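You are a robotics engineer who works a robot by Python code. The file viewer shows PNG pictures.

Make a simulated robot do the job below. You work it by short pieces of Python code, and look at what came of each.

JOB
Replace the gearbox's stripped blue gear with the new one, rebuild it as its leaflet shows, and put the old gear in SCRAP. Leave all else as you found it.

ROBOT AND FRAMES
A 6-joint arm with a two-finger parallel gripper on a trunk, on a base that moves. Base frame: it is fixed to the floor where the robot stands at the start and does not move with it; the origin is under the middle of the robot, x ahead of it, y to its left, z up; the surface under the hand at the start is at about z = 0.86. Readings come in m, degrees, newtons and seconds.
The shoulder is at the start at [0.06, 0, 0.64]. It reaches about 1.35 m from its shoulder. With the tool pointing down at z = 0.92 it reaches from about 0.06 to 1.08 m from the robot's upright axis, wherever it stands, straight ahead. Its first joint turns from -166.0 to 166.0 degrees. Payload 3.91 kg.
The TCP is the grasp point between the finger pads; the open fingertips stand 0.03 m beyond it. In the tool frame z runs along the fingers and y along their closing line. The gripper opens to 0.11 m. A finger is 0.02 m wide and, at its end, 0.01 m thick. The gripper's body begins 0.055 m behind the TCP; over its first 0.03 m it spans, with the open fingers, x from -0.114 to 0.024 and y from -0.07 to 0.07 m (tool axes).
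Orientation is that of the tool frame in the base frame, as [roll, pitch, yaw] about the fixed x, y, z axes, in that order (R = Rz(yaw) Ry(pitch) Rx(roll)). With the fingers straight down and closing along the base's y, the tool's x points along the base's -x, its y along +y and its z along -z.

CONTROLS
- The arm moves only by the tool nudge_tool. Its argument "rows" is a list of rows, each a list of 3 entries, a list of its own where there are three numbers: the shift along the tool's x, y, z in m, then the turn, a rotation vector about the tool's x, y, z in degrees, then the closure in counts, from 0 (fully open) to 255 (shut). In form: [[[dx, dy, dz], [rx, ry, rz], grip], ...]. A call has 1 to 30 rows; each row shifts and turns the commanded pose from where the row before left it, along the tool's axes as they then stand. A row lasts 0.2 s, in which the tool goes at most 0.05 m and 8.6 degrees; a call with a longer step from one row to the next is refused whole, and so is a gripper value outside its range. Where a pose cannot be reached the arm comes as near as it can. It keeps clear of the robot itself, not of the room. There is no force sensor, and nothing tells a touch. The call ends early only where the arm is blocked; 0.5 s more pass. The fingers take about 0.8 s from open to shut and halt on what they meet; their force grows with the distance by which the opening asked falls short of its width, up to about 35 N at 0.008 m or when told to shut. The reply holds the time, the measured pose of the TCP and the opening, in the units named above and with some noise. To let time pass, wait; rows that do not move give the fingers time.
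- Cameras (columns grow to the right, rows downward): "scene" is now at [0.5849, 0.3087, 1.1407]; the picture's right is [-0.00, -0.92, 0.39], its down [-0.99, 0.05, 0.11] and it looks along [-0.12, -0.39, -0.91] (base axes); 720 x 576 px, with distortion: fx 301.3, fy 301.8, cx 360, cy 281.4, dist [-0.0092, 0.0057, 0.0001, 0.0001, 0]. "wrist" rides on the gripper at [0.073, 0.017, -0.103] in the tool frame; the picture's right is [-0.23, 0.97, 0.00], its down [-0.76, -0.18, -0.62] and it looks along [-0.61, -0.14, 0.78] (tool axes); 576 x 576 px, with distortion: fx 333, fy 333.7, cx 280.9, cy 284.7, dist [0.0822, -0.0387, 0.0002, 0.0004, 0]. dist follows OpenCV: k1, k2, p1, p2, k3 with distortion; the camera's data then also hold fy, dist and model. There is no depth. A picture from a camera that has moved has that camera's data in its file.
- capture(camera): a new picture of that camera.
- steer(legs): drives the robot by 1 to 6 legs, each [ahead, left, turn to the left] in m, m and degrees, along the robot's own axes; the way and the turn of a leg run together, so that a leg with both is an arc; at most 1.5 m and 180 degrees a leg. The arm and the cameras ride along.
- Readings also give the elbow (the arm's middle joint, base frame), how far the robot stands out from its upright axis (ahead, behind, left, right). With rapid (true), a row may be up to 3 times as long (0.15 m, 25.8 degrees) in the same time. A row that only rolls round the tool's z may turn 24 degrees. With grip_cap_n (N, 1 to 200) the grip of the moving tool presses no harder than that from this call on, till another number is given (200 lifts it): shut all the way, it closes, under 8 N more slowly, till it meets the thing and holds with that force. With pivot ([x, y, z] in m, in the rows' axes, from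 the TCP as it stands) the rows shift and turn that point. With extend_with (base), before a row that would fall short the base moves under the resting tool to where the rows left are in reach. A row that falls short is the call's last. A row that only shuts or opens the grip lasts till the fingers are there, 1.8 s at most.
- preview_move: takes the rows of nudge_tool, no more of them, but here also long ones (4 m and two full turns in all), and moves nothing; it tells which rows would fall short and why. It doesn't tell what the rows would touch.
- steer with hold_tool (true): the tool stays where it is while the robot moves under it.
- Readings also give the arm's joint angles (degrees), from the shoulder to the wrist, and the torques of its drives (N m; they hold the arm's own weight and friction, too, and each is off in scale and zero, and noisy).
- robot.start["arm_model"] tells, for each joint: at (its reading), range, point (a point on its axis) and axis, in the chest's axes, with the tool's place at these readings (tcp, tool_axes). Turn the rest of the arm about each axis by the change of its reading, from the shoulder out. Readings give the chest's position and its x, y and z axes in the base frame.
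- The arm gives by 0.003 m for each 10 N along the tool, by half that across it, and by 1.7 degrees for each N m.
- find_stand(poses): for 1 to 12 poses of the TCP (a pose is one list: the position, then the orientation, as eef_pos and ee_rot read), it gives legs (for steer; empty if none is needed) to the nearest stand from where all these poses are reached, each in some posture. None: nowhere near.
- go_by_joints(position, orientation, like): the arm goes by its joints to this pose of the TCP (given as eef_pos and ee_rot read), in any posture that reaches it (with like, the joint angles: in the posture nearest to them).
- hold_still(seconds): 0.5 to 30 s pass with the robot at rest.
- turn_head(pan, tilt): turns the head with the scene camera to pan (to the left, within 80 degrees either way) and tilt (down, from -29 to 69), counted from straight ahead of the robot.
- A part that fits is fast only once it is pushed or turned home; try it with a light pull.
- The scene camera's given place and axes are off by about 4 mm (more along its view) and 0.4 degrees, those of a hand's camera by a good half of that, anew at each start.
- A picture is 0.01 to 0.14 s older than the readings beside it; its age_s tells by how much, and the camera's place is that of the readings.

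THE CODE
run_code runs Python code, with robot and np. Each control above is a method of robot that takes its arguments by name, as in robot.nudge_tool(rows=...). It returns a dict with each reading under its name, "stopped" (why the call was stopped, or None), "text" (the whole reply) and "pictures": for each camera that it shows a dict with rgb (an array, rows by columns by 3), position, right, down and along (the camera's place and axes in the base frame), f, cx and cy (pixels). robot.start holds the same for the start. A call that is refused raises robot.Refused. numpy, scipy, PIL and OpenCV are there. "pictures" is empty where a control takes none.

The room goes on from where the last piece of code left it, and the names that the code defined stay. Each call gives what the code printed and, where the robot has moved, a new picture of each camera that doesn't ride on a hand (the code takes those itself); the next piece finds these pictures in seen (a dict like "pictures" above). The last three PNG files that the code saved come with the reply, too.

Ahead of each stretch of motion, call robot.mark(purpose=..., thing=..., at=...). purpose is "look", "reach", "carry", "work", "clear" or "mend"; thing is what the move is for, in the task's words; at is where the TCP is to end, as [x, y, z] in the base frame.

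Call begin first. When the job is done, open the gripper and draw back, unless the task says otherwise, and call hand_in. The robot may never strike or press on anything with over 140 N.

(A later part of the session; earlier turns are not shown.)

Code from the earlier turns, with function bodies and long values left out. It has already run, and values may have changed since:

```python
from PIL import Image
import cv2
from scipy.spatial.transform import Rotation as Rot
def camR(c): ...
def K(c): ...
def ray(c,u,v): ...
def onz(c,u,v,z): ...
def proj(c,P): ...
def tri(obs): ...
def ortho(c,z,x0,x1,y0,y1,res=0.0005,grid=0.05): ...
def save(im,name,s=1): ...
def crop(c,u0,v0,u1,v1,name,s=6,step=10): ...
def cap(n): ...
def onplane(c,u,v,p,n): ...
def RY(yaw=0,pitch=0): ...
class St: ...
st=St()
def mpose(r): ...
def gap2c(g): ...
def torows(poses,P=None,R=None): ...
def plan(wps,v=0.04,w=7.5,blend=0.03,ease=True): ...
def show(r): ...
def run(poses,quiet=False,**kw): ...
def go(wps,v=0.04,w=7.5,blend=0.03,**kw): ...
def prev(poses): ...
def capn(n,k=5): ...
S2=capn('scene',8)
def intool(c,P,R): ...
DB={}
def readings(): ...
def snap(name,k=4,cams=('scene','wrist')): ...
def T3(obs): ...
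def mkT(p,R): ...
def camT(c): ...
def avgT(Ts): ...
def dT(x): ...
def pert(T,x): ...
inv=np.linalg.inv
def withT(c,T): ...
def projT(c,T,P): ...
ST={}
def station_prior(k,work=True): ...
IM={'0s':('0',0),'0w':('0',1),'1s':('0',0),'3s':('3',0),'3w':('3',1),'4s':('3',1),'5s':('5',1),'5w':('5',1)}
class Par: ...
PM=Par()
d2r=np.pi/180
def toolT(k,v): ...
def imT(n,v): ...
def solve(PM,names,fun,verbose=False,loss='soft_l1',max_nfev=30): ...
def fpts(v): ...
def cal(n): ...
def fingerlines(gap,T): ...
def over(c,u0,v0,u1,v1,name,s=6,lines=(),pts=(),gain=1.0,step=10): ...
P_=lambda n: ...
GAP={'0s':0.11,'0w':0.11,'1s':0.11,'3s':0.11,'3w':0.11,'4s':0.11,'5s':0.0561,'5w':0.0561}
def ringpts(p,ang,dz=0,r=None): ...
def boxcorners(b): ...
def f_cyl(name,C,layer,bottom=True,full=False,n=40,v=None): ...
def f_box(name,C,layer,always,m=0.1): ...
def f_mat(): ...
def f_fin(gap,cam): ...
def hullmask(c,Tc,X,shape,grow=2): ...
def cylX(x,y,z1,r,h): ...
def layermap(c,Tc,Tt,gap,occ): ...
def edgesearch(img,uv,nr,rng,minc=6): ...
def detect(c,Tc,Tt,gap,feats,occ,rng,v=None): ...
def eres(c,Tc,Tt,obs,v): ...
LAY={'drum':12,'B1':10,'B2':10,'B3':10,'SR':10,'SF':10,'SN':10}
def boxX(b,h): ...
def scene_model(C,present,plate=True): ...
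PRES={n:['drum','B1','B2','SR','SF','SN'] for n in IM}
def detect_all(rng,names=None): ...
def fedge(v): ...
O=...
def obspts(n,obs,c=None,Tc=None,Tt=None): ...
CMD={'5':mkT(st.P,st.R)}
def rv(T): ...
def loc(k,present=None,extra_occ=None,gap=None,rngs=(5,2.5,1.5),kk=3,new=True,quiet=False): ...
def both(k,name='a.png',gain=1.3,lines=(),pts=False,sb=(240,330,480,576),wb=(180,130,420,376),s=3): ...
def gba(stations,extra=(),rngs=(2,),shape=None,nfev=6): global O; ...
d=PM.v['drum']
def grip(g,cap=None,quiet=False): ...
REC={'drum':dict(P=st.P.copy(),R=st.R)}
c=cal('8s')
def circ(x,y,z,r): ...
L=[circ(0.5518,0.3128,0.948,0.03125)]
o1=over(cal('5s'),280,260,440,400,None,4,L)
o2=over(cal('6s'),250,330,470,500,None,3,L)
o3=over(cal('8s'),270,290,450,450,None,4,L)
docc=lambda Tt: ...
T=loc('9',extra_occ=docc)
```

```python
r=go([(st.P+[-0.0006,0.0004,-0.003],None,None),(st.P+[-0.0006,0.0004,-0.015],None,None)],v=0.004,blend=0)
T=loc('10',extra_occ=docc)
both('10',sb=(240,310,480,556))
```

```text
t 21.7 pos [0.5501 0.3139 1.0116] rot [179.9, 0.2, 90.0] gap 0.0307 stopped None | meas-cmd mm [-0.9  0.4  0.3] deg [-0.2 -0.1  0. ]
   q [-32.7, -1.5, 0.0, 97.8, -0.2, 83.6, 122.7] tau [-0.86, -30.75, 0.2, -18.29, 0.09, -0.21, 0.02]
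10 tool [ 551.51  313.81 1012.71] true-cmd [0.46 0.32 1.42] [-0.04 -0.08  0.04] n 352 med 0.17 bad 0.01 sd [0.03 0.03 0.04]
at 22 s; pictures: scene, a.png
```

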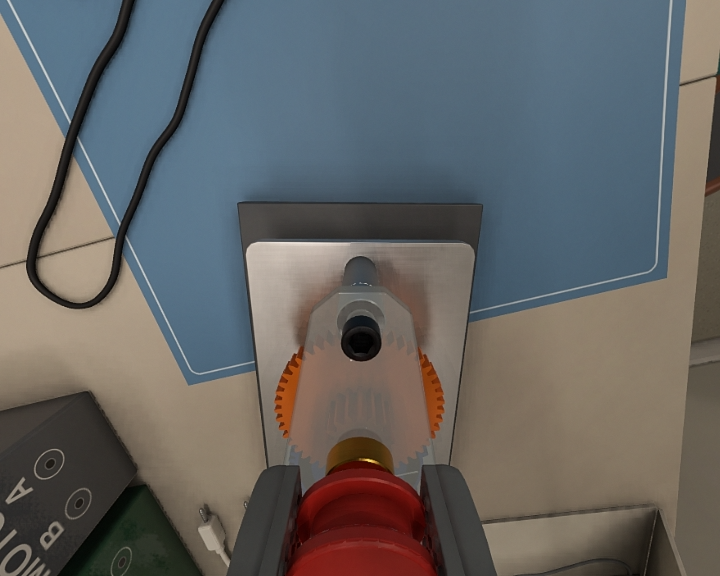

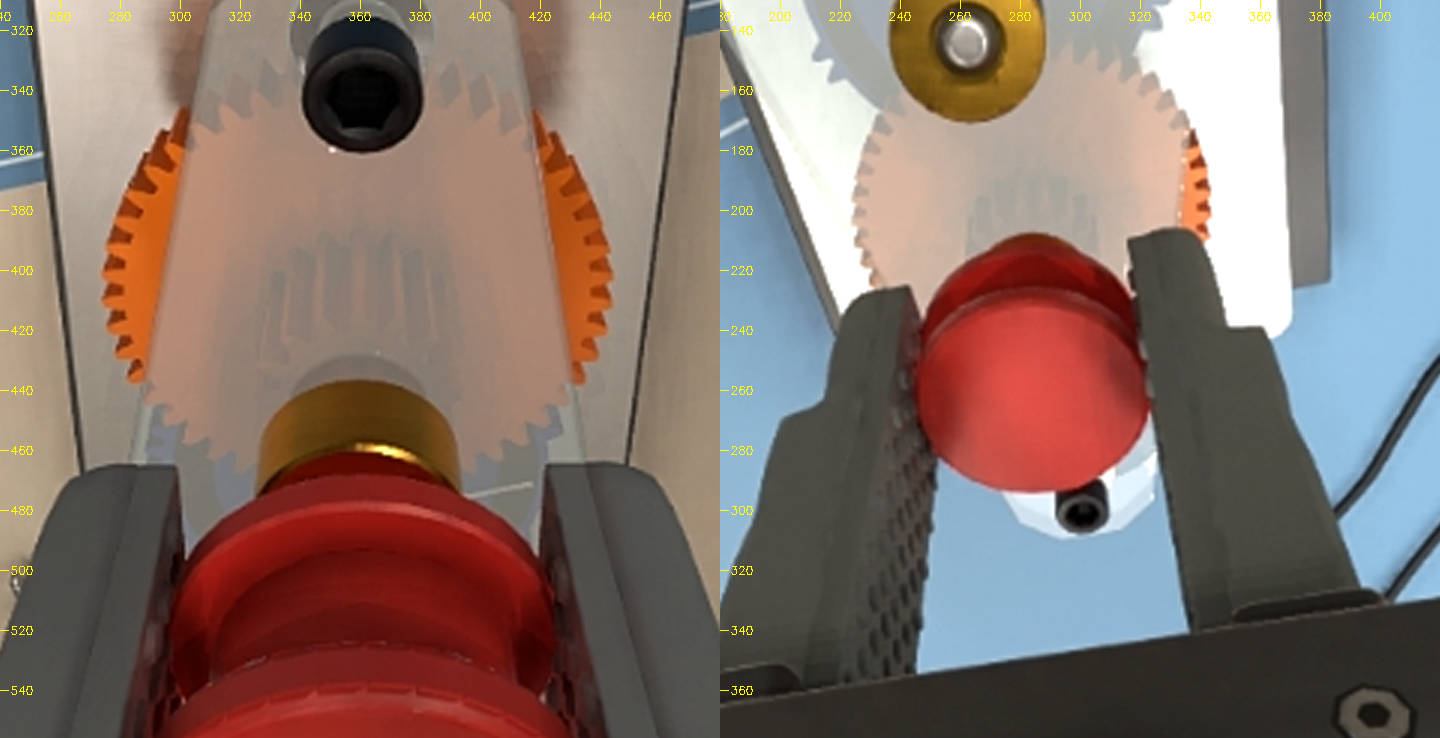

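```python
r=go([(st.P+[0.0001,-0.0001,-0.0045],None,None)],v=0.003)
T=loc('11',extra_occ=docc)
r=go([(st.P+[0,0,-0.005],None,None)],v=0.003)
T=loc('12',extra_occ=docc)
both('12',sb=(240,330,480,576))
```

```text
t 22.7 pos [0.5511 0.3142 1.0084] rot [179.9, 0.2, 90.0] gap 0.0307 stopped None | meas-cmd mm [-0.   0.8  1.6] deg [-0.2 -0.1  0. ]
   q [-32.7, -1.5, 0.0, 98.2, -0.2, 83.1, 122.7] tau [-1.59, -30.99, 0.35, -18.21, 0.02, -0.24, 0.06]
11 tool [ 551.53  313.7  1008.12] true-cmd [0.38 0.3  1.33] [-0.01 -0.06  0.04] n 331 med 0.17 bad 0.02 sd [0.03 0.03 0.04]
t 23.5 pos [0.5509 0.3134 1.0077] rot [179.8, 0.1, 90.0] gap 0.0307 stopped None | meas-cmd mm [-0.2  0.   5.9] deg [-0.1 -0.2  0. ]
   q [-32.7, -1.5, 0.0, 98.4, -0.2, 82.9, 122.7] tau [-0.9, -23.87, 0.43, -13.1, 0.12, -0.22, 0.02]
12 tool [ 551.4   313.49 1007.07] true-cmd [0.25 0.1  5.28] [ 0.05 -0.17  0.04] n 330 med 0.17 bad 0.02 sd [0.03 0.03 0.04]
at 24 s; pictures: scene, a.png
```

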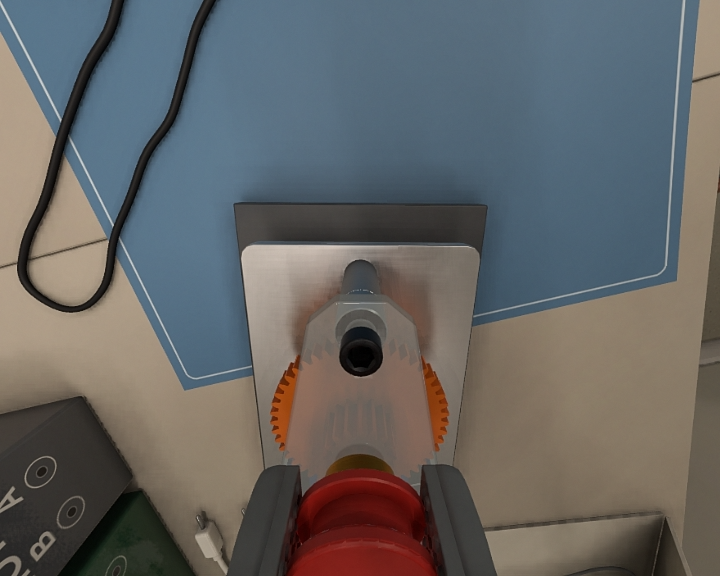

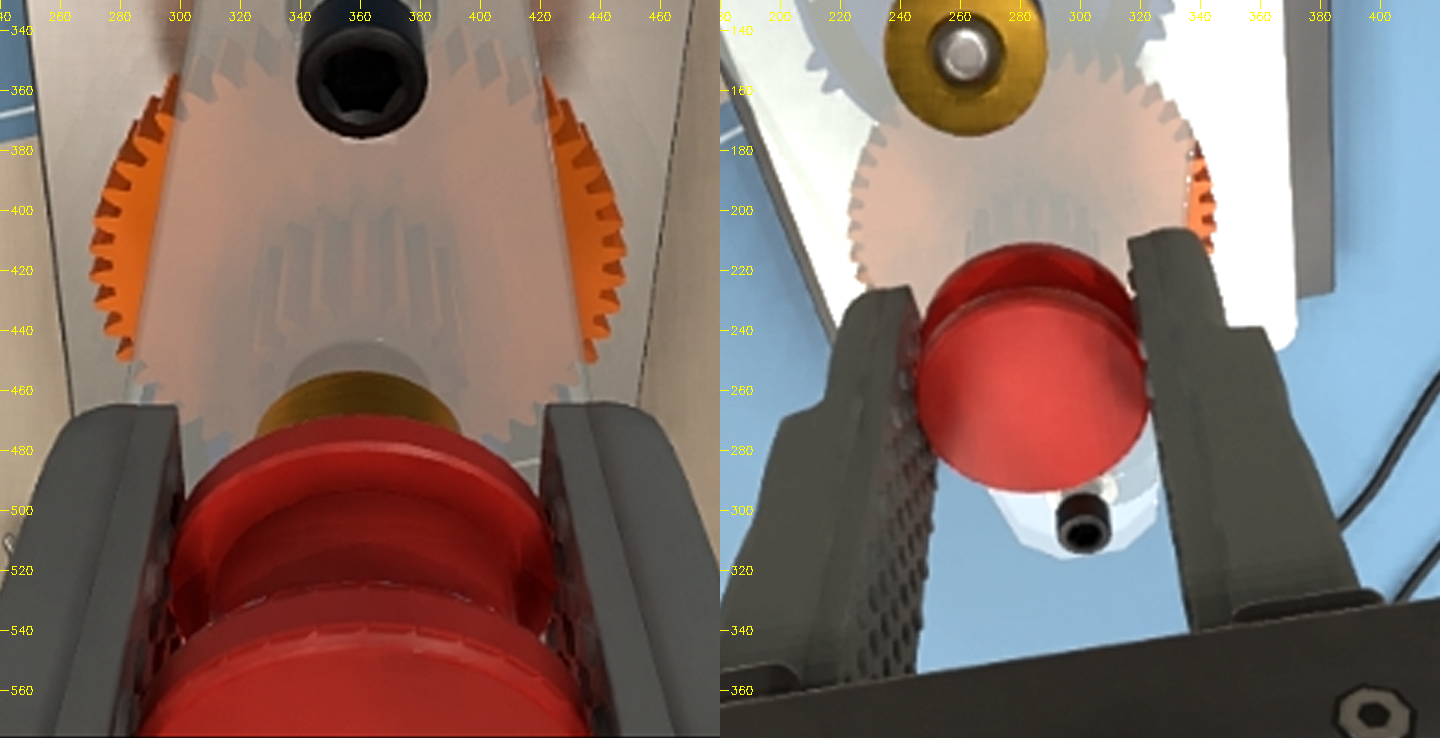

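```python
robot.mark(purpose='work',thing='red drum',at=[0.549,0.3135,1.03])
P0=st.P.copy(); P0[2]=1.0058
r=go([(P0,None,None),(P0+[-0.0035,0,0],None,None)],v=0.003,blend=0)
T=loc('13',extra_occ=docc)
r=go([(st.P+[0,0,0.004],None,None)],v=0.002)
T=loc('14',extra_occ=docc)
both('14',sb=(240,330,480,576),pts=True)
```

```text
t 24.4 pos [0.55   0.3137 1.0074] rot [179.7, 0.3, 90.0] gap 0.0307 stopped None | meas-cmd mm [2.4 0.3 1.6] deg [-0.3 -0.3  0. ]
   q [-32.8, -1.7, 0.0, 98.5, -0.3, 82.8, 122.8] tau [-3.68, -32.67, 0.26, -17.62, 0.88, 0.9, -0.05]
13 tool [ 550.72  313.52 1007.21] true-cmd [3.07 0.12 1.41] [-0.01 -0.27  0.03] n 333 med 0.16 bad 0.01 sd [0.03 0.03 0.04]
t 25.5 pos [0.5492 0.3139 1.0102] rot [179.4, 0.2, 90.0] gap 0.0307 stopped None | meas-cmd mm [1.6 0.5 0.4] deg [-0.2 -0.6  0. ]
   q [-32.9, -1.8, 0.0, 98.3, -0.6, 82.9, 123.0] tau [-6.32, -35.13, -0.33, -18.36, 1.41, 1.32, 0.06]
14 tool [ 550.36  313.7  1009.66] true-cmd [ 2.71  0.31 -0.14] [-0.06 -0.6   0.04] n 338 med 0.18 bad 0.01 sd [0.03 0.03 0.04]
at 25 s; pictures: scene, a.png
```

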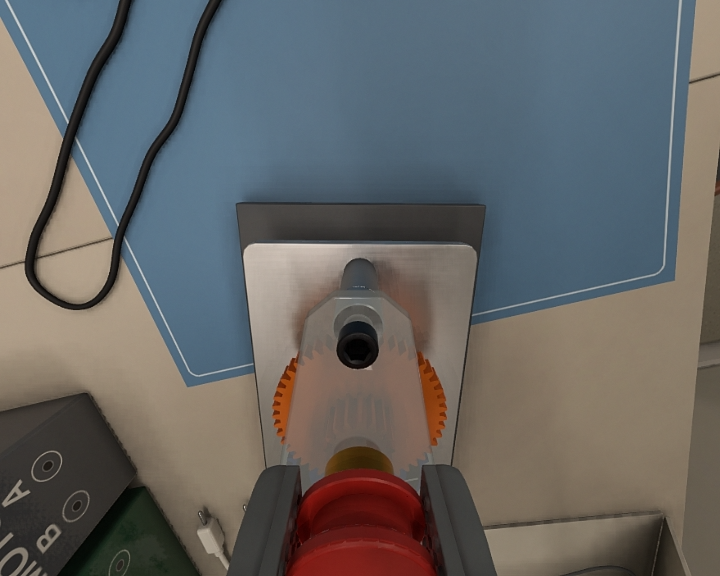

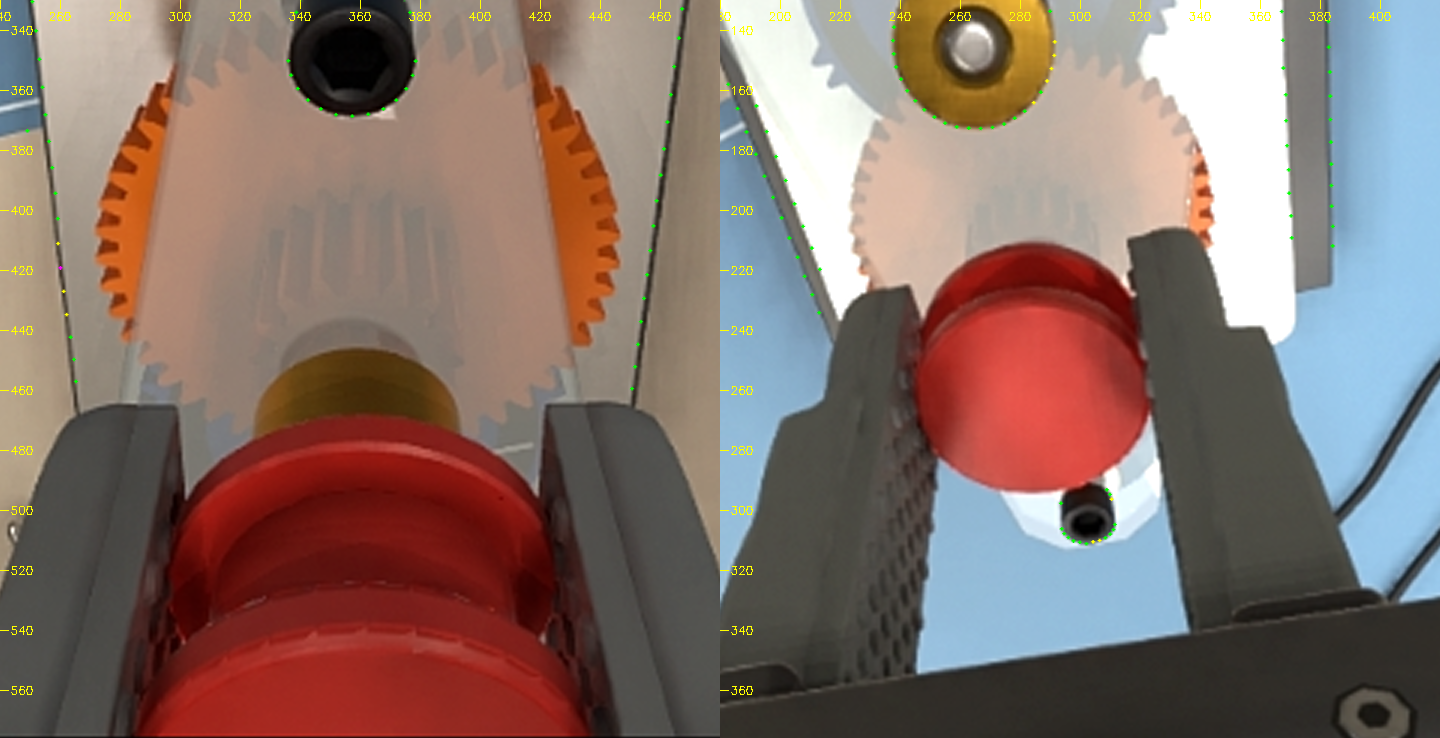

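```python
AM=robot.start['arm_model']
def jac(q):
    Tm=np.eye(4); axs=[];pts=[]
    for i in range(7):
        a=Tm[:3,:3]@np.array(AM['axis'][i]); p=(Tm@[*AM['point'][i],1])[:3]; axs.append(a);pts.append(p)
        if i==2: continue
        R=Rot.from_rotvec(a/np.linalg.norm(a)*np.radians(q[i]-AM['at'][i])).as_matrix(); Tm=mkT(p-R@p,R)@Tm
    tcp=(Tm@[*AM['tcp'],1])[:3]
    return np.array([np.r_[np.cross(a,tcp-p),a] for a,p in zip(axs,pts)])[[0,1,3,4,5,6]]
def wrench(r,tau0):
    "force and moment the tool puts on things (base axes), against free torques tau0"
    J=jac(r['joint angles']); d=(np.array(r['joint torques'])-np.array(tau0))[[0,1,3,4,5,6]]
    W=1/np.array([.5,.5,.5,.1,.1,.05]); A=np.r_[J*W[:,None],np.diag([1/30]*3+[1/.5]*3)]
    return np.round(np.linalg.lstsq(A,np.r_[d*W,np.zeros(6)],rcond=None)[0],2)
tauG=[-1.3,-30.9,0,-18.25,0.03,-0.23,0.03]
print(wrench(st.last,tauG))
r=go([(st.P+[0,0,0.009],None,None)],v=0.002); print(wrench(r,tauG))
T=loc('15',extra_occ=docc)
both('15',sb=(240,330,480,576),gain=1.6)
```

```text
[-10.47   3.4    3.12  -0.36  -0.08  -0.03]
t 26.8 pos [0.5504 0.3141 1.0184] rot [179.3, 0.2, 90.0] gap 0.0307 stopped None | meas-cmd mm [ 2.8  0.7 -0.4] deg [-0.2 -0.7  0. ]
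   q [-33.0, -1.9, 0.0, 97.5, -0.6, 83.7, 123.0] tau [-5.2, -35.25, -0.21, -18.96, 1.57, 1.27, 0.02]
[-8.95  2.35  3.93  0.    0.27  0.01]
15 tool [ 550.14  313.75 1018.24] true-cmd [ 2.49  0.35 -0.56] [-0.06 -0.69  0.06] n 387 med 0.16 bad 0.0 sd [0.03 0.03 0.04]
at 27 s; pictures: scene, a.png
```

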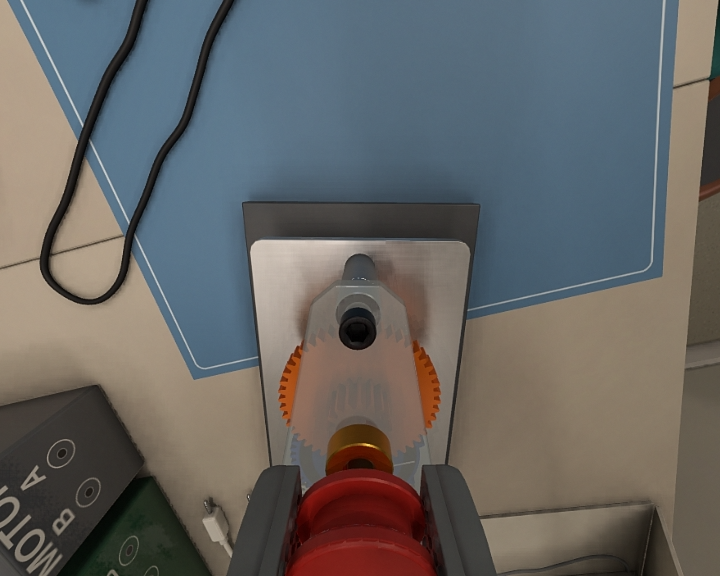

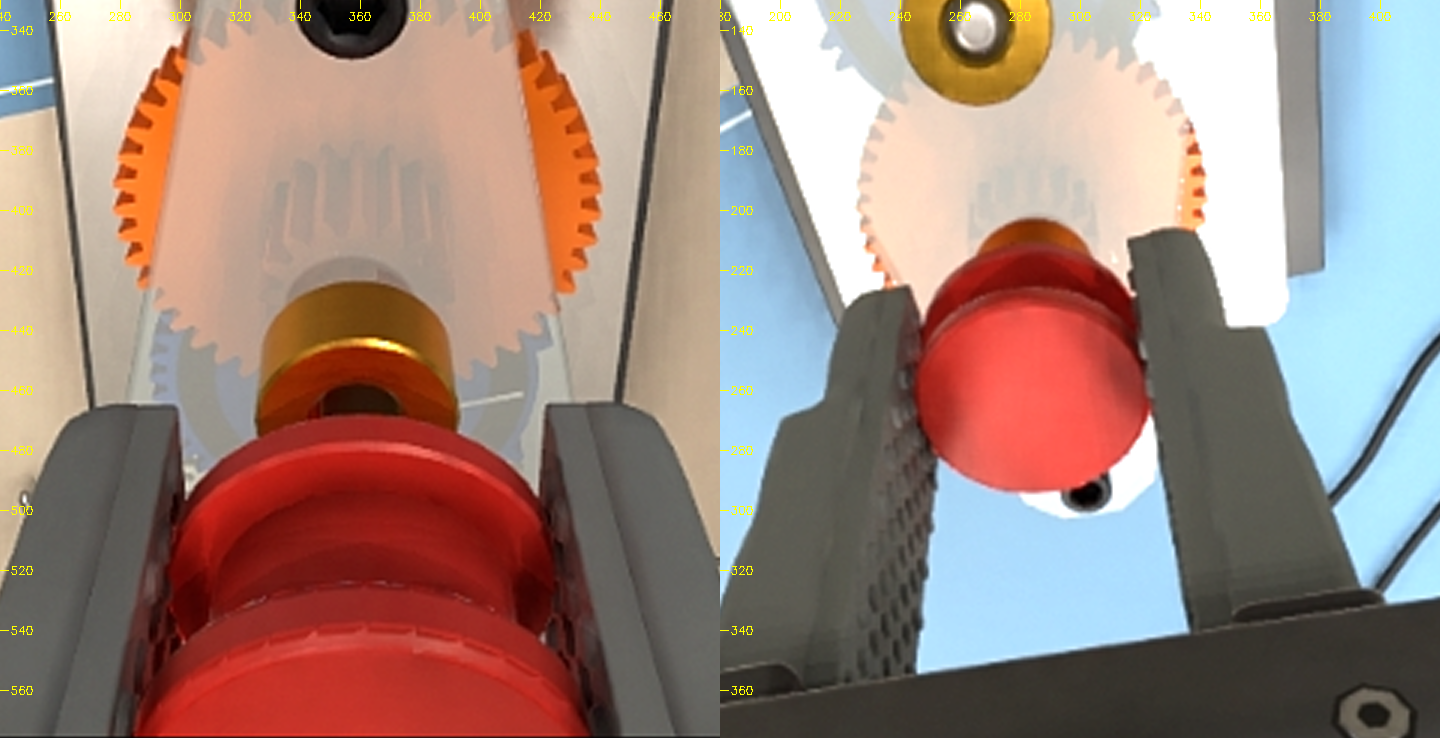

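```python
def fitcyl(ks,name,init,sig,layer=10,occ_extra=None,rngs=(4,2,1.5),cams='sw',bottom=True,full=False,n=48,quiet=False):
    PM.add(name,init,sig); OB={}
    for rng in rngs:
        for k in ks:
            for c in cams:
                nn=k+c; Tc=imT(nn,PM.v); Tt=toolT(k,PM.v)
                occ=occ_extra(Tt) if occ_extra else []
                OB[nn]=detect(DB[nn],Tc,Tt,GAP[nn],f_cyl(name,Tc[:3,3],layer,bottom,full,n),occ,rng)
        TT={nn:(imT(nn,PM.v),toolT(nn[:-1],PM.v)) for nn in OB}
        f=lambda v: np.concatenate([eres(DB[nn],*TT[nn],OB[nn],v) for nn in OB])/0.4
        solve(PM,[name],f)
    e=f(PM.v)*.4
    if not quiet: print(name,ks,np.round(PM.v[name]*1000,2),'sd',np.round(PM.sd[name]*1000,2),'n',len(e),'med',round(float(np.median(np.abs(e))),2))
    return OB
for k in ['6','8','9','10','12','14','15']:
    fitcyl([k],'B3',[0.5518,0.3128,0.9802,0.0099,0.0076],[.002,.002,.002,.00005,.0001],occ_extra=docc)
crop(np.clip(DB['15s']['rgb']*2.2,0,255).astype(np.uint8),310,400,410,490,'a.png',10)
```

```text
B3 ['6'] [551.85 312.95 980.16   9.9    7.6 ] sd [0.14 1.44 1.32 0.05 0.1 ] n 9 med 0.05
B3 ['8'] [552.23 312.47 980.19   9.94   7.58] sd [0.03 0.04 0.07 0.03 0.08] n 63 med 0.07
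B3 ['9'] [552.24 312.47 980.16   9.93   7.58] sd [0.03 0.04 0.08 0.03 0.09] n 52 med 0.08
B3 ['10'] [551.86 312.33 980.76   9.9    7.6 ] sd [0.04 0.55 0.54 0.05 0.1 ] n 23 med 0.04
B3 ['12'] [551.77 312.91 980.19   9.9    7.6 ] sd [0.12 1.4  1.3  0.05 0.1 ] n 10 med 0.03
B3 ['14'] [551.06 312.46 980.86   9.9    7.6 ] sd [0.05 0.82 0.8  0.05 0.1 ] n 18 med 0.08
B3 ['15'] [551.1  312.63 980.95   9.9    7.6 ] sd [0.04 0.61 0.66 0.05 0.1 ] n 22 med 0.11
at 27 s; pictures: a.png
```

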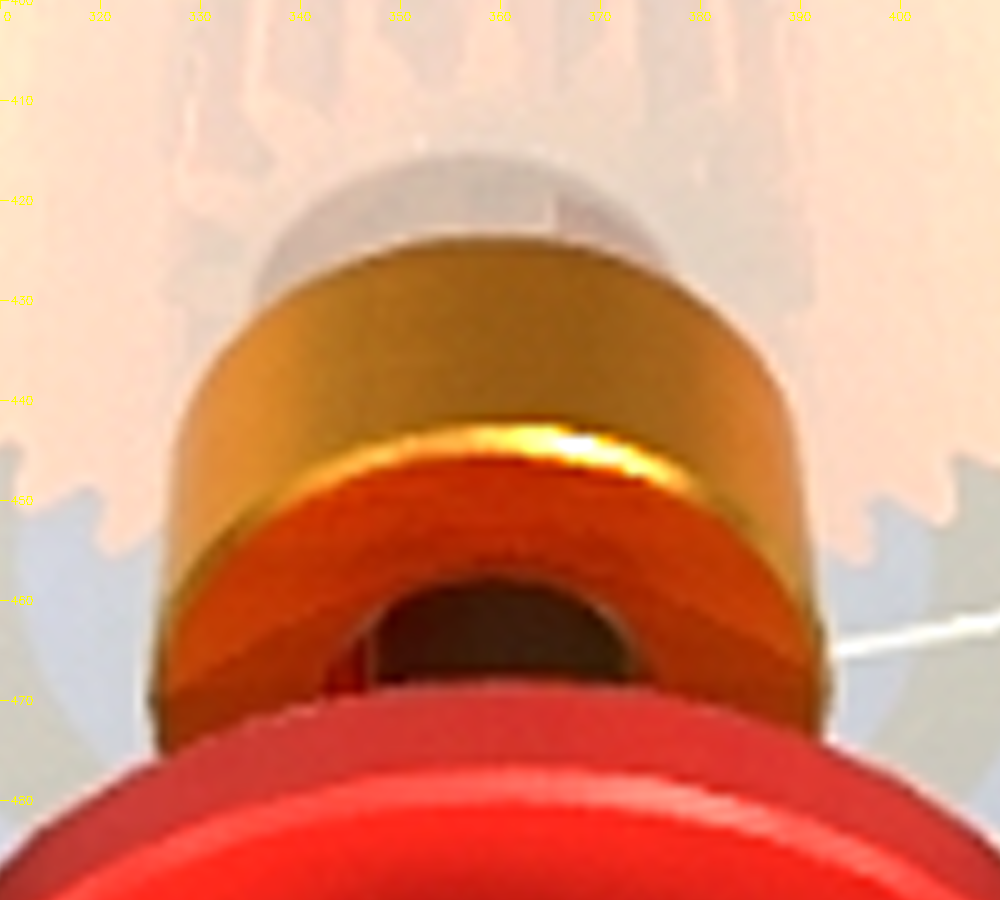

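```python
robot.mark(purpose='work',thing='red drum',at=[0.549,0.3135,1.022])
r=go([(P0+[0,0,0.012],None,None),(P0+[0,0,-0.001],None,None),(P0+[-0.0082,0,0],None,None)],v=0.004,blend=0); print(wrench(r,tauG))
T=loc('16',extra_occ=docc)
if T[2,3]<1.0085 and st.err[0]>0.004:
    r=go([(st.P+[0,0,0.007],None,None)],v=0.002); print(wrench(r,tauG))
    T=loc('17',extra_occ=docc)
both(st.k,sb=(240,330,480,576),gain=1.6,pts=True)
```

```text
t 28.8 pos [0.5462 0.3129 1.0074] rot [179.1, 0.3, 90.0] gap 0.0307 stopped None | meas-cmd mm [ 3.3 -0.5  1.6] deg [-0.3 -0.9  0. ]
   q [-33.3, -2.2, 0.0, 99.1, -0.8, 82.4, 123.3] tau [-9.25, -31.96, -0.1, -16.15, 3.0, 1.92, 0.1]
[-12.99   8.28  -0.3   -0.37   0.75  -0.08]
16 tool [ 547.91  313.79 1007.06] true-cmd [4.96 0.39 1.26] [-0.3  -0.66  0.  ] n 180 med 0.58 bad 0.14 sd [0.07 0.05 0.05]
t 29.9 pos [0.545  0.3132 1.0116] rot [179.2, 0.5, 90.0] gap 0.0307 stopped None | meas-cmd mm [ 2.1 -0.2 -1.2] deg [-0.5 -0.8  0. ]
   q [-33.3, -2.3, 0.0, 98.6, -0.8, 83.0, 123.3] tau [-8.14, -35.95, 0.03, -19.22, 2.56, 1.47, -0.01]
[-12.42   6.14   4.83  -0.06   0.29   0.04]
17 tool [ 546.09  313.65 1011.18] true-cmd [ 3.15  0.25 -1.62] [-0.36 -0.64  0.04] n 167 med 0.35 bad 0.1 sd [0.1  0.07 0.06]
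at 30 s; pictures: scene, a.png
```

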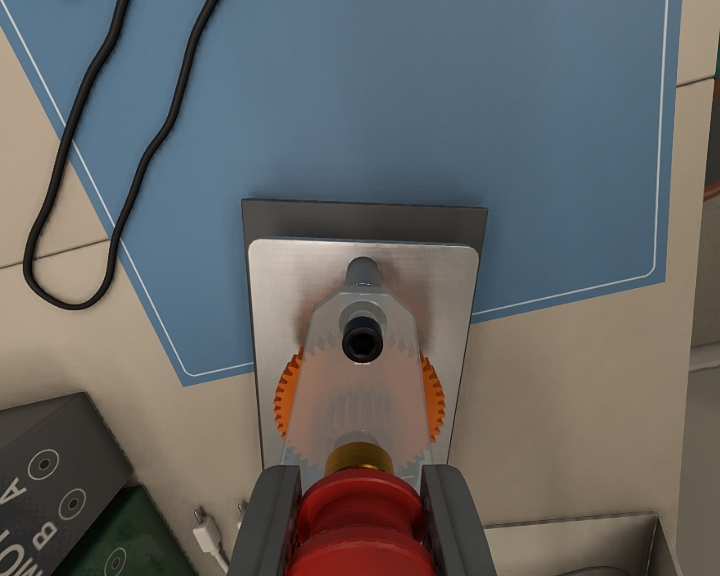

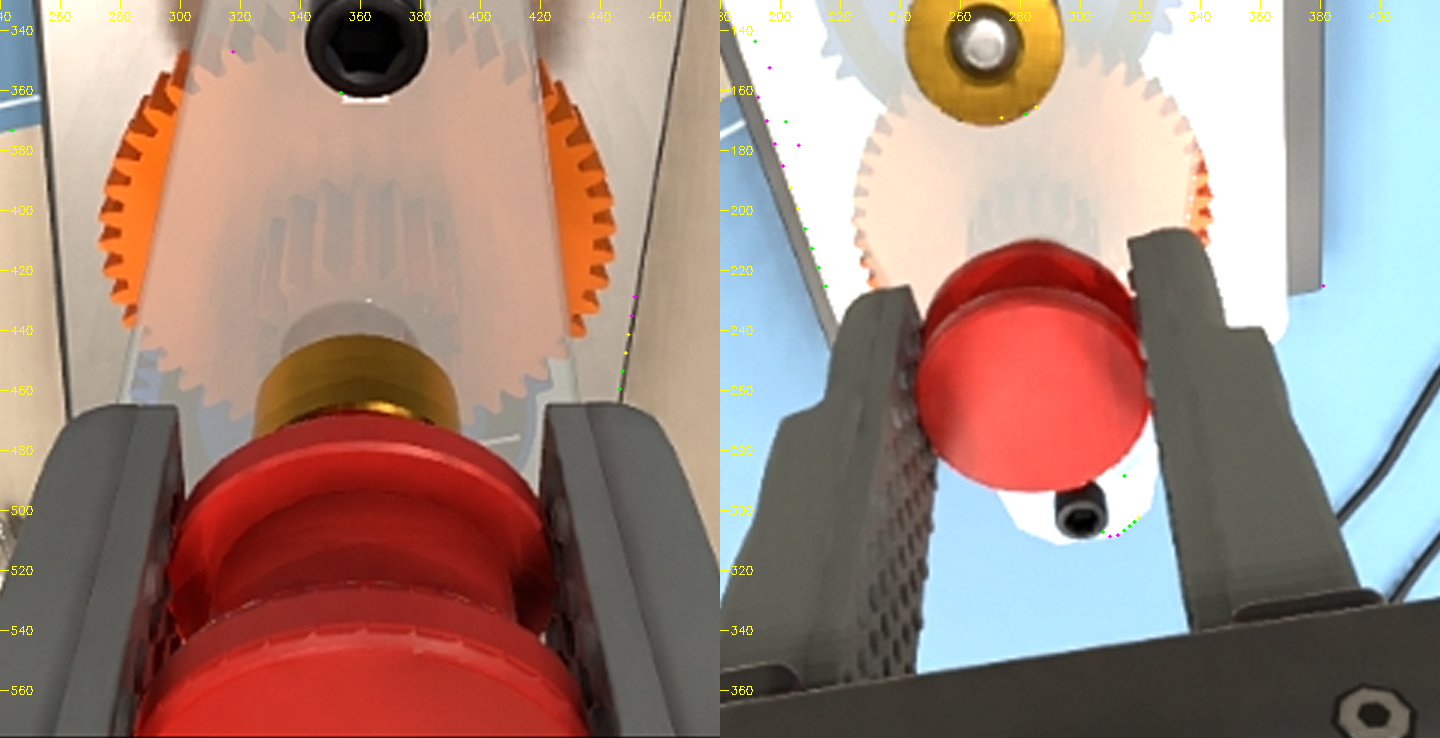

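```python
GT={'base','low','B1','B2','B3','SR','SF','SN','drum'}
G0=np.array([0.5522,0.353,0])
def Gm(g):
    R=cv2.Rodrigues(np.array([0,0,float(g[2])]))[0]; return mkT(G0+[g[0],g[1],0]-R@G0,R)
def tf(T,X): return np.asarray(X)@T[:3,:3].T+T[:3,3]
PM.add('G0',np.zeros(3),1e-6); PM.add('G1',[-0.003,0,-0.025],[.01,.01,.05]); st.G='G1'
EP={k:'G0' for k in ST}
def gb(p): return tf(Gm(PM.v[st.G]),np.array(p[:3],float))
def gwrap(feats,Gn): return [(tag,(lambda v,T,t,fn=fn: tf(Gm(v[Gn]),fn(v,T,t))),t,l) for tag,fn,t,l in feats]
st.gears=[0,1,2]
def scene_model(C,present,plate=True,Gn=None,gears=None):
    Gn=Gn or st.G; v=PM.v; G=Gm(v[Gn]); Cg=tf(inv(G),C)
    feats=f_box('base',Cg,1,False,.05)+f_box('low',Cg,2,True,.1); occ=[(boxX(v['base'],.012),1),(boxX(v['low'],.006),2)]
    for n in present: 
        feats+=f_cyl(n,Cg,LAY[n],n=24 if n[0]=='S' else 40); occ.append((cylX(*v[n]),LAY[n]))
    for n in ['SR','SF','SN']: occ.append((cylX(v[n][0],v[n][1],0.968,0.0065,0.055),5))
    for i in (st.gears if gears is None else gears):
        x,y,z=[(0.5526,0.3932,0.927),(0.5522,0.353,0.938),(0.5518,0.3128,0.950)][i]; occ.append((cylX(x,y,z,0.032,0.009),4)); occ.append((cylX(x,y,z+0.015,0.012,0.015),4))
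    if plate: occ.append((np.concatenate([cylX(v[n][0],v[n][1],0.9725,0.012,0.005) for n in ['SR','SF','SN']]),6))
    return gwrap(feats,Gn)+f_mat(),[(tf(G,X),l) for X,l in occ]+list(st.loose)
st.loose=[]
def loc(k,present=None,extra_occ=None,gap=None,rngs=(5,2.5,1.5),kk=3,new=True,quiet=False,freeG=False):
    if new:
        snap(k,kk); ST[k]=station_prior(k); CMD[k]=mkT(st.P,st.R)
    PM.add('st'+k,np.zeros(6),[.0007]*3+[.1*d2r]*3); EP[k]=st.G
    for c in 'sw':
        n=k+c; IM[n]=(k,1); PRES[n]=list(st.present if present is None else present)
        if new: GAP[n]=st.last['finger_gap'] if gap is None else gap
    for rng in rngs:
        for c in 'sw':
            n=k+c; Tc=imT(n,PM.v); Tt=toolT(k,PM.v); feats,occ=scene_model(Tc[:3,3],PRES[n],st.plate)
            if extra_occ: occ=occ+extra_occ(Tt)
            O[n]=detect(DB[n],Tc,Tt,GAP[n],feats,occ,rng)
        f=lambda v: np.concatenate([eres(DB[k+c],imT(k+c,v),toolT(k,v),O[k+c],v) for c in 'sw'])/0.5
        solve(PM,['st'+k]+([st.G] if freeG else []),f)
    e=f(PM.v)*.5; T=toolT(k,PM.v); st.T=T; st.k=k
    st.err=T[:3,3]-CMD[k][:3,3]; st.rerr=rv(T@inv(CMD[k]))
    if not quiet: print(k,'tool',np.round(T[:3,3]*1000,2),'true-cmd',np.round(st.err*1000,2),np.round(st.rerr,2),'n',len(e),'med',round(float(np.median(np.abs(e))) if len(e) else -1,2),'bad',round(float((np.abs(e)>1).mean()) if len(e) else -1,2),'sd',np.round(PM.sd['st'+k][:3]*1000,2),('G %s'%np.round(PM.v[st.G]*1000,2)) if freeG else '')
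    return T
T=loc('17',extra_occ=docc,new=False,freeG=True,rngs=(8,5,3,1.5))
print(gb(PM.v['drum']),np.degrees(PM.v['G1'][2]))
both('17',sb=(150,180,540,576),wb=(100,0,490,380),s=2,pts=True)
```

```text
17 tool [ 545.44  313.02 1011.39] true-cmd [ 2.49 -0.37 -1.41] [-0.25 -0.78  0.05] n 360 med 0.17 bad 0.03 sd [0.1  0.1  0.04] G [ -3.49  -1.31 -29.56]
[0.54714359 0.31152438 0.99743625] -1.6935070549390232
at 30 s; pictures: a.png
```

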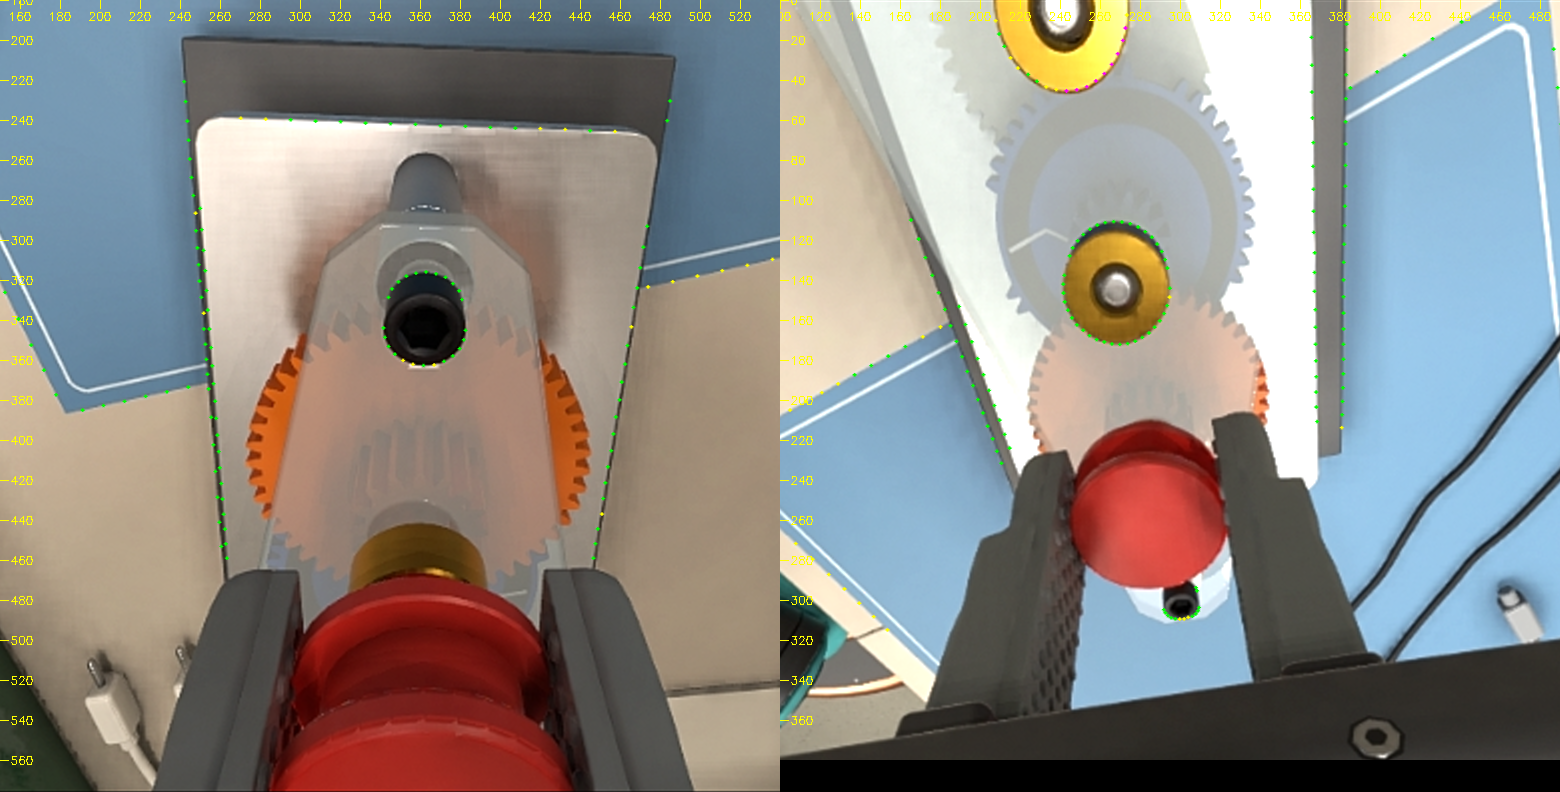

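```python
r=go([(st.P+[0,0,0.009],None,None)],v=0.002); print(wrench(r,tauG))
T=loc('18',extra_occ=docc,freeG=True)
crop(np.clip(DB['18s']['rgb']*2.0,0,255).astype(np.uint8),290,380,430,500,'a.png',8)
```

```text
t 31.5 pos [0.5449 0.314  1.022 ] rot [179.3, 0.4, 90.0] gap 0.0307 stopped None | meas-cmd mm [2.  0.6 0.2] deg [-0.4 -0.7  0. ]
   q [-33.3, -2.2, 0.0, 97.6, -0.8, 84.1, 123.3] tau [-7.37, -33.68, -0.3, -18.33, 2.21, 0.8, 0.02]
[-9.64  6.33  1.99 -0.03  0.09  0.01]
18 tool [ 545.11  313.23 1021.61] true-cmd [ 2.16 -0.17 -0.19] [-0.3  -0.73  0.06] n 401 med 0.16 bad 0.02 sd [0.1  0.11 0.04] G [ -3.71  -1.41 -30.53]
at 32 s; pictures: scene, a.png
```

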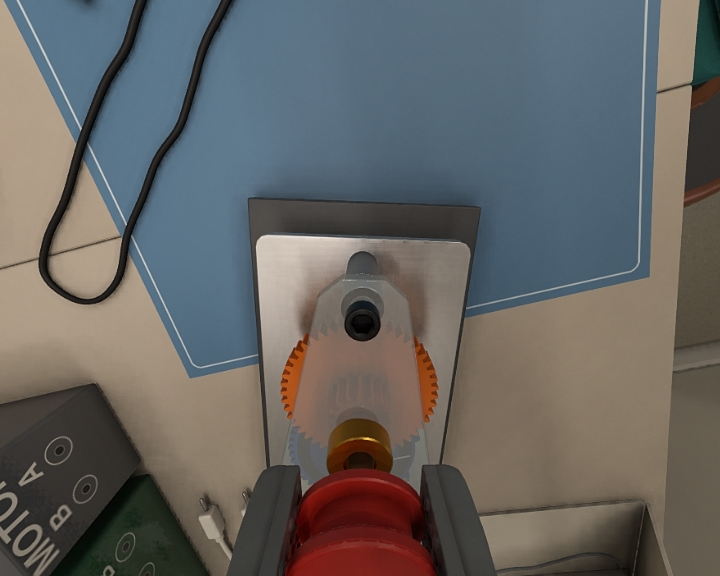

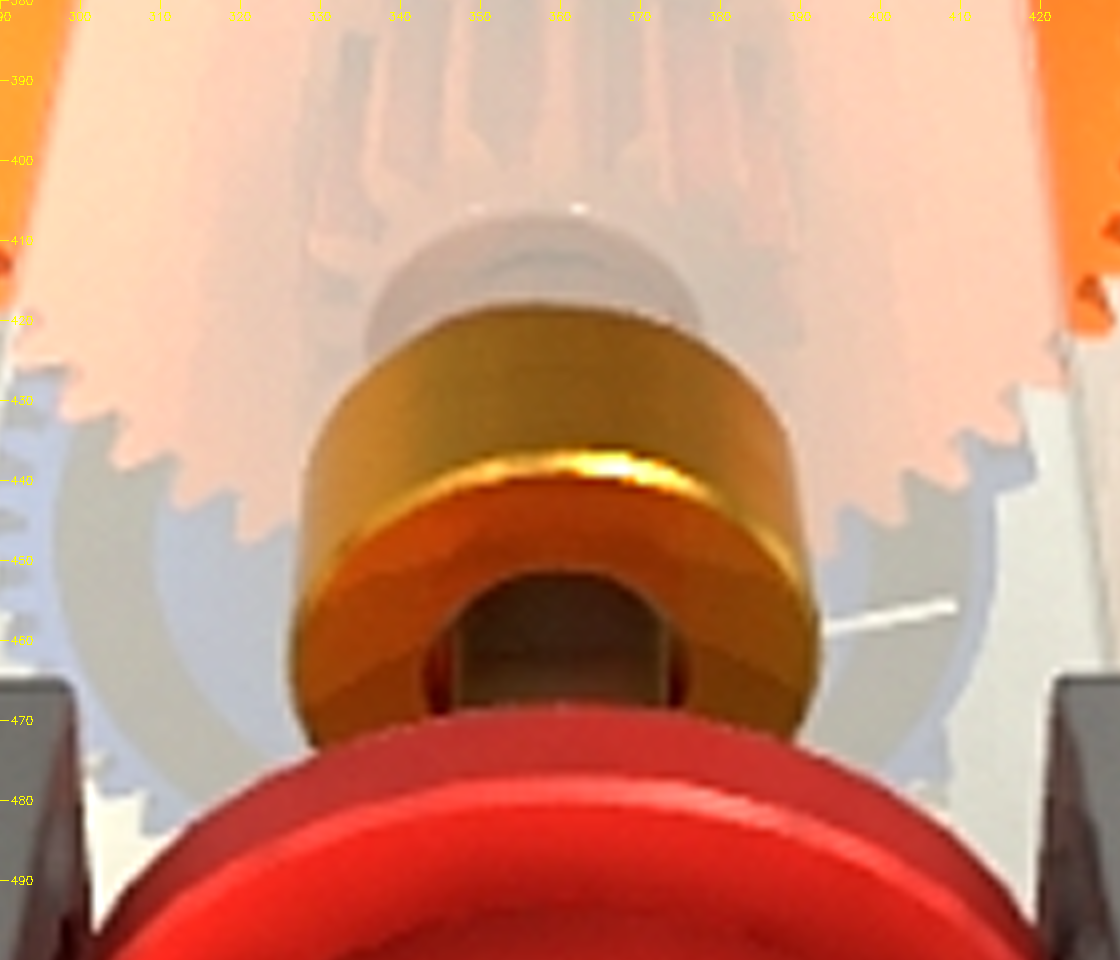

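```python
ax=gb(PM.v['drum']); print(ax)
robot.mark(purpose='work',thing='red drum with its shaft',at=[ax[0],ax[1],1.10])
c=np.array([ax[0]-0.0001-0.0007,ax[1]+0.0008-0.0001,0])
r=go([(c+[0,0,1.0225],None,None),(c+[0,0,1.036],None,None)],v=0.004,blend=0); print(wrench(r,tauG))
T=loc('19',extra_occ=docc,freeG=True); print(gb(PM.v['drum']))
fitcyl(['19'],'B3w',[*ax[:2],0.9802,0.0099,0.0076],[.002,.002,.002,.00005,.0001],occ_extra=docc)
both('19',sb=(240,290,480,536))
```

```text
[0.54688858 0.3114285  0.99743625]
t 33.0 pos [0.5468 0.3131 1.0379] rot [-179.9, 0.0, 90.0] gap 0.0307 stopped None | meas-cmd mm [0.7 1.  1.9] deg [-0.   0.1 -0. ]
   q [-32.8, -2.0, 0.0, 95.8, 0.0, 86.0, 122.7] tau [-2.16, -29.56, 0.0, -18.83, 0.12, -0.13, -0.03]
[ 1.44  2.46  0.85 -0.46  0.41  0.06]
19 tool [ 546.56  312.03 1037.05] true-cmd [ 0.47 -0.1   1.05] [ 0.2  -0.06  0.08] n 424 med 0.14 bad 0.01 sd [0.11 0.12 0.05] G [ -3.71  -1.46 -30.29]
[0.54689114 0.31138107 0.99743625]
B3w ['19'] [546.5  311.51 980.18   9.93   7.57] sd [0.03 0.04 0.07 0.03 0.08] n 63 med 0.07
at 33 s; pictures: scene, a.png
```

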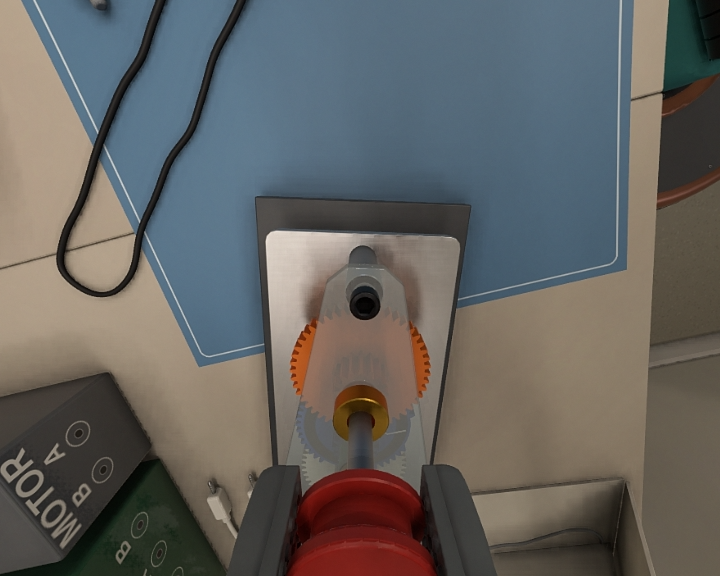

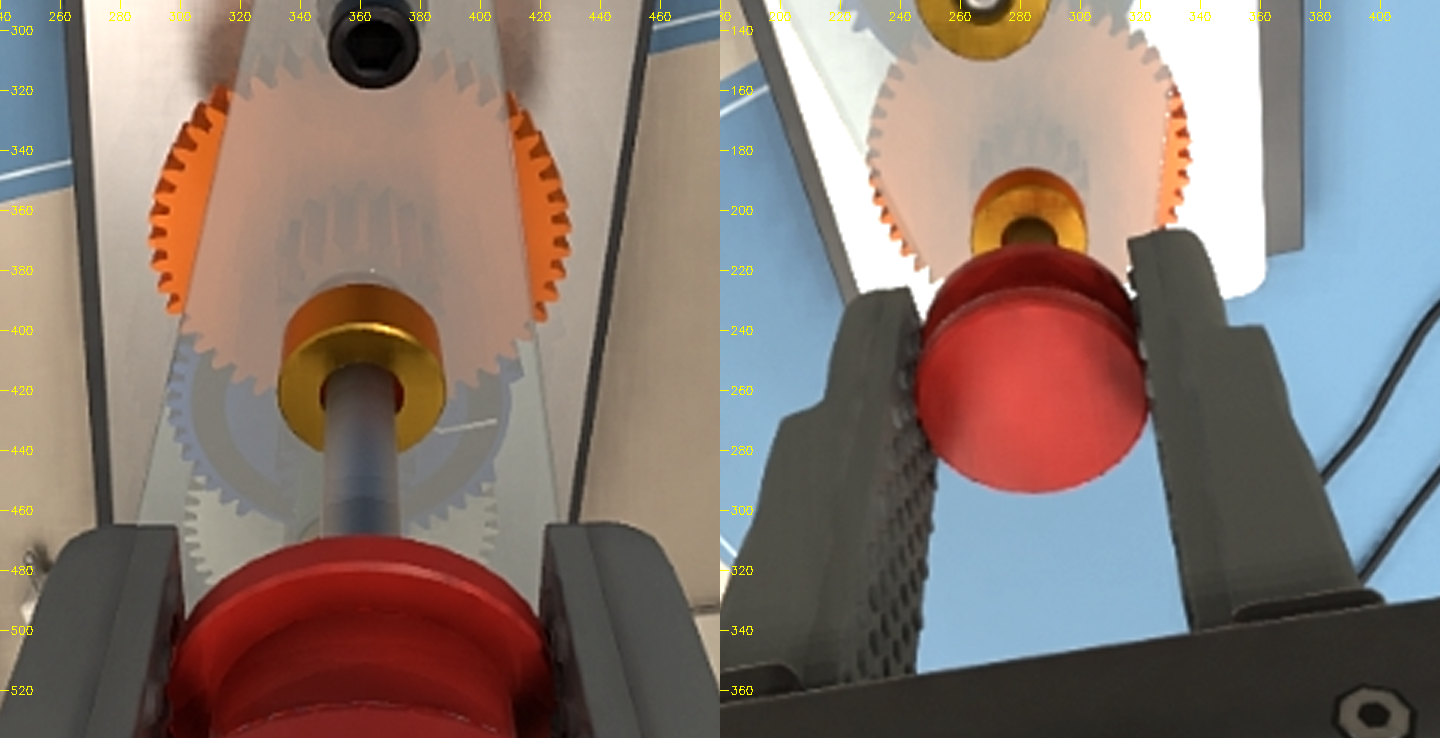

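```python
c=st.P+[0.00025,0.0002,0]
r=go([(c+[0,0,0.005],None,None),(c+[0,0,0.062],None,None)],v=0.008,blend=0); print(wrench(r,tauG))
docc=lambda Tt:[(cylX(Tt[0,3],Tt[1,3],Tt[2,3]-0.009,0.017,0.018),50),(cylX(Tt[0,3],Tt[1,3]-0.0009,Tt[2,3]-0.009,0.0045,0.095),50)]
T=loc('20',extra_occ=docc,freeG=True); print(gb(PM.v['drum']))
both('20',sb=(260,220,460,480),wb=(190,100,390,360),s=3.5)
```

```text
t 35.3 pos [0.5464 0.3124 1.0989] rot [-179.9, 0.1, 90.0] gap 0.0307 stopped None | meas-cmd mm [0.1 0.1 0.9] deg [-0.1  0.1 -0. ]
   q [-32.8, -1.5, 0.0, 88.8, 0.0, 92.6, 122.7] tau [-1.26, -29.99, 0.17, -18.1, 0.17, -0.13, 0.06]
[ 0.75  0.56 -0.18 -0.05  0.3  -0.03]
20 tool [ 546.64  311.97 1099.67] true-cmd [ 0.31 -0.36  1.67] [ 0.19 -0.04  0.07] n 490 med 0.16 bad 0.01 sd [0.16 0.18 0.07] G [ -3.68  -1.55 -30.59]
[0.54691175 0.31128802 0.99743625]
at 35 s; pictures: scene, a.png
```

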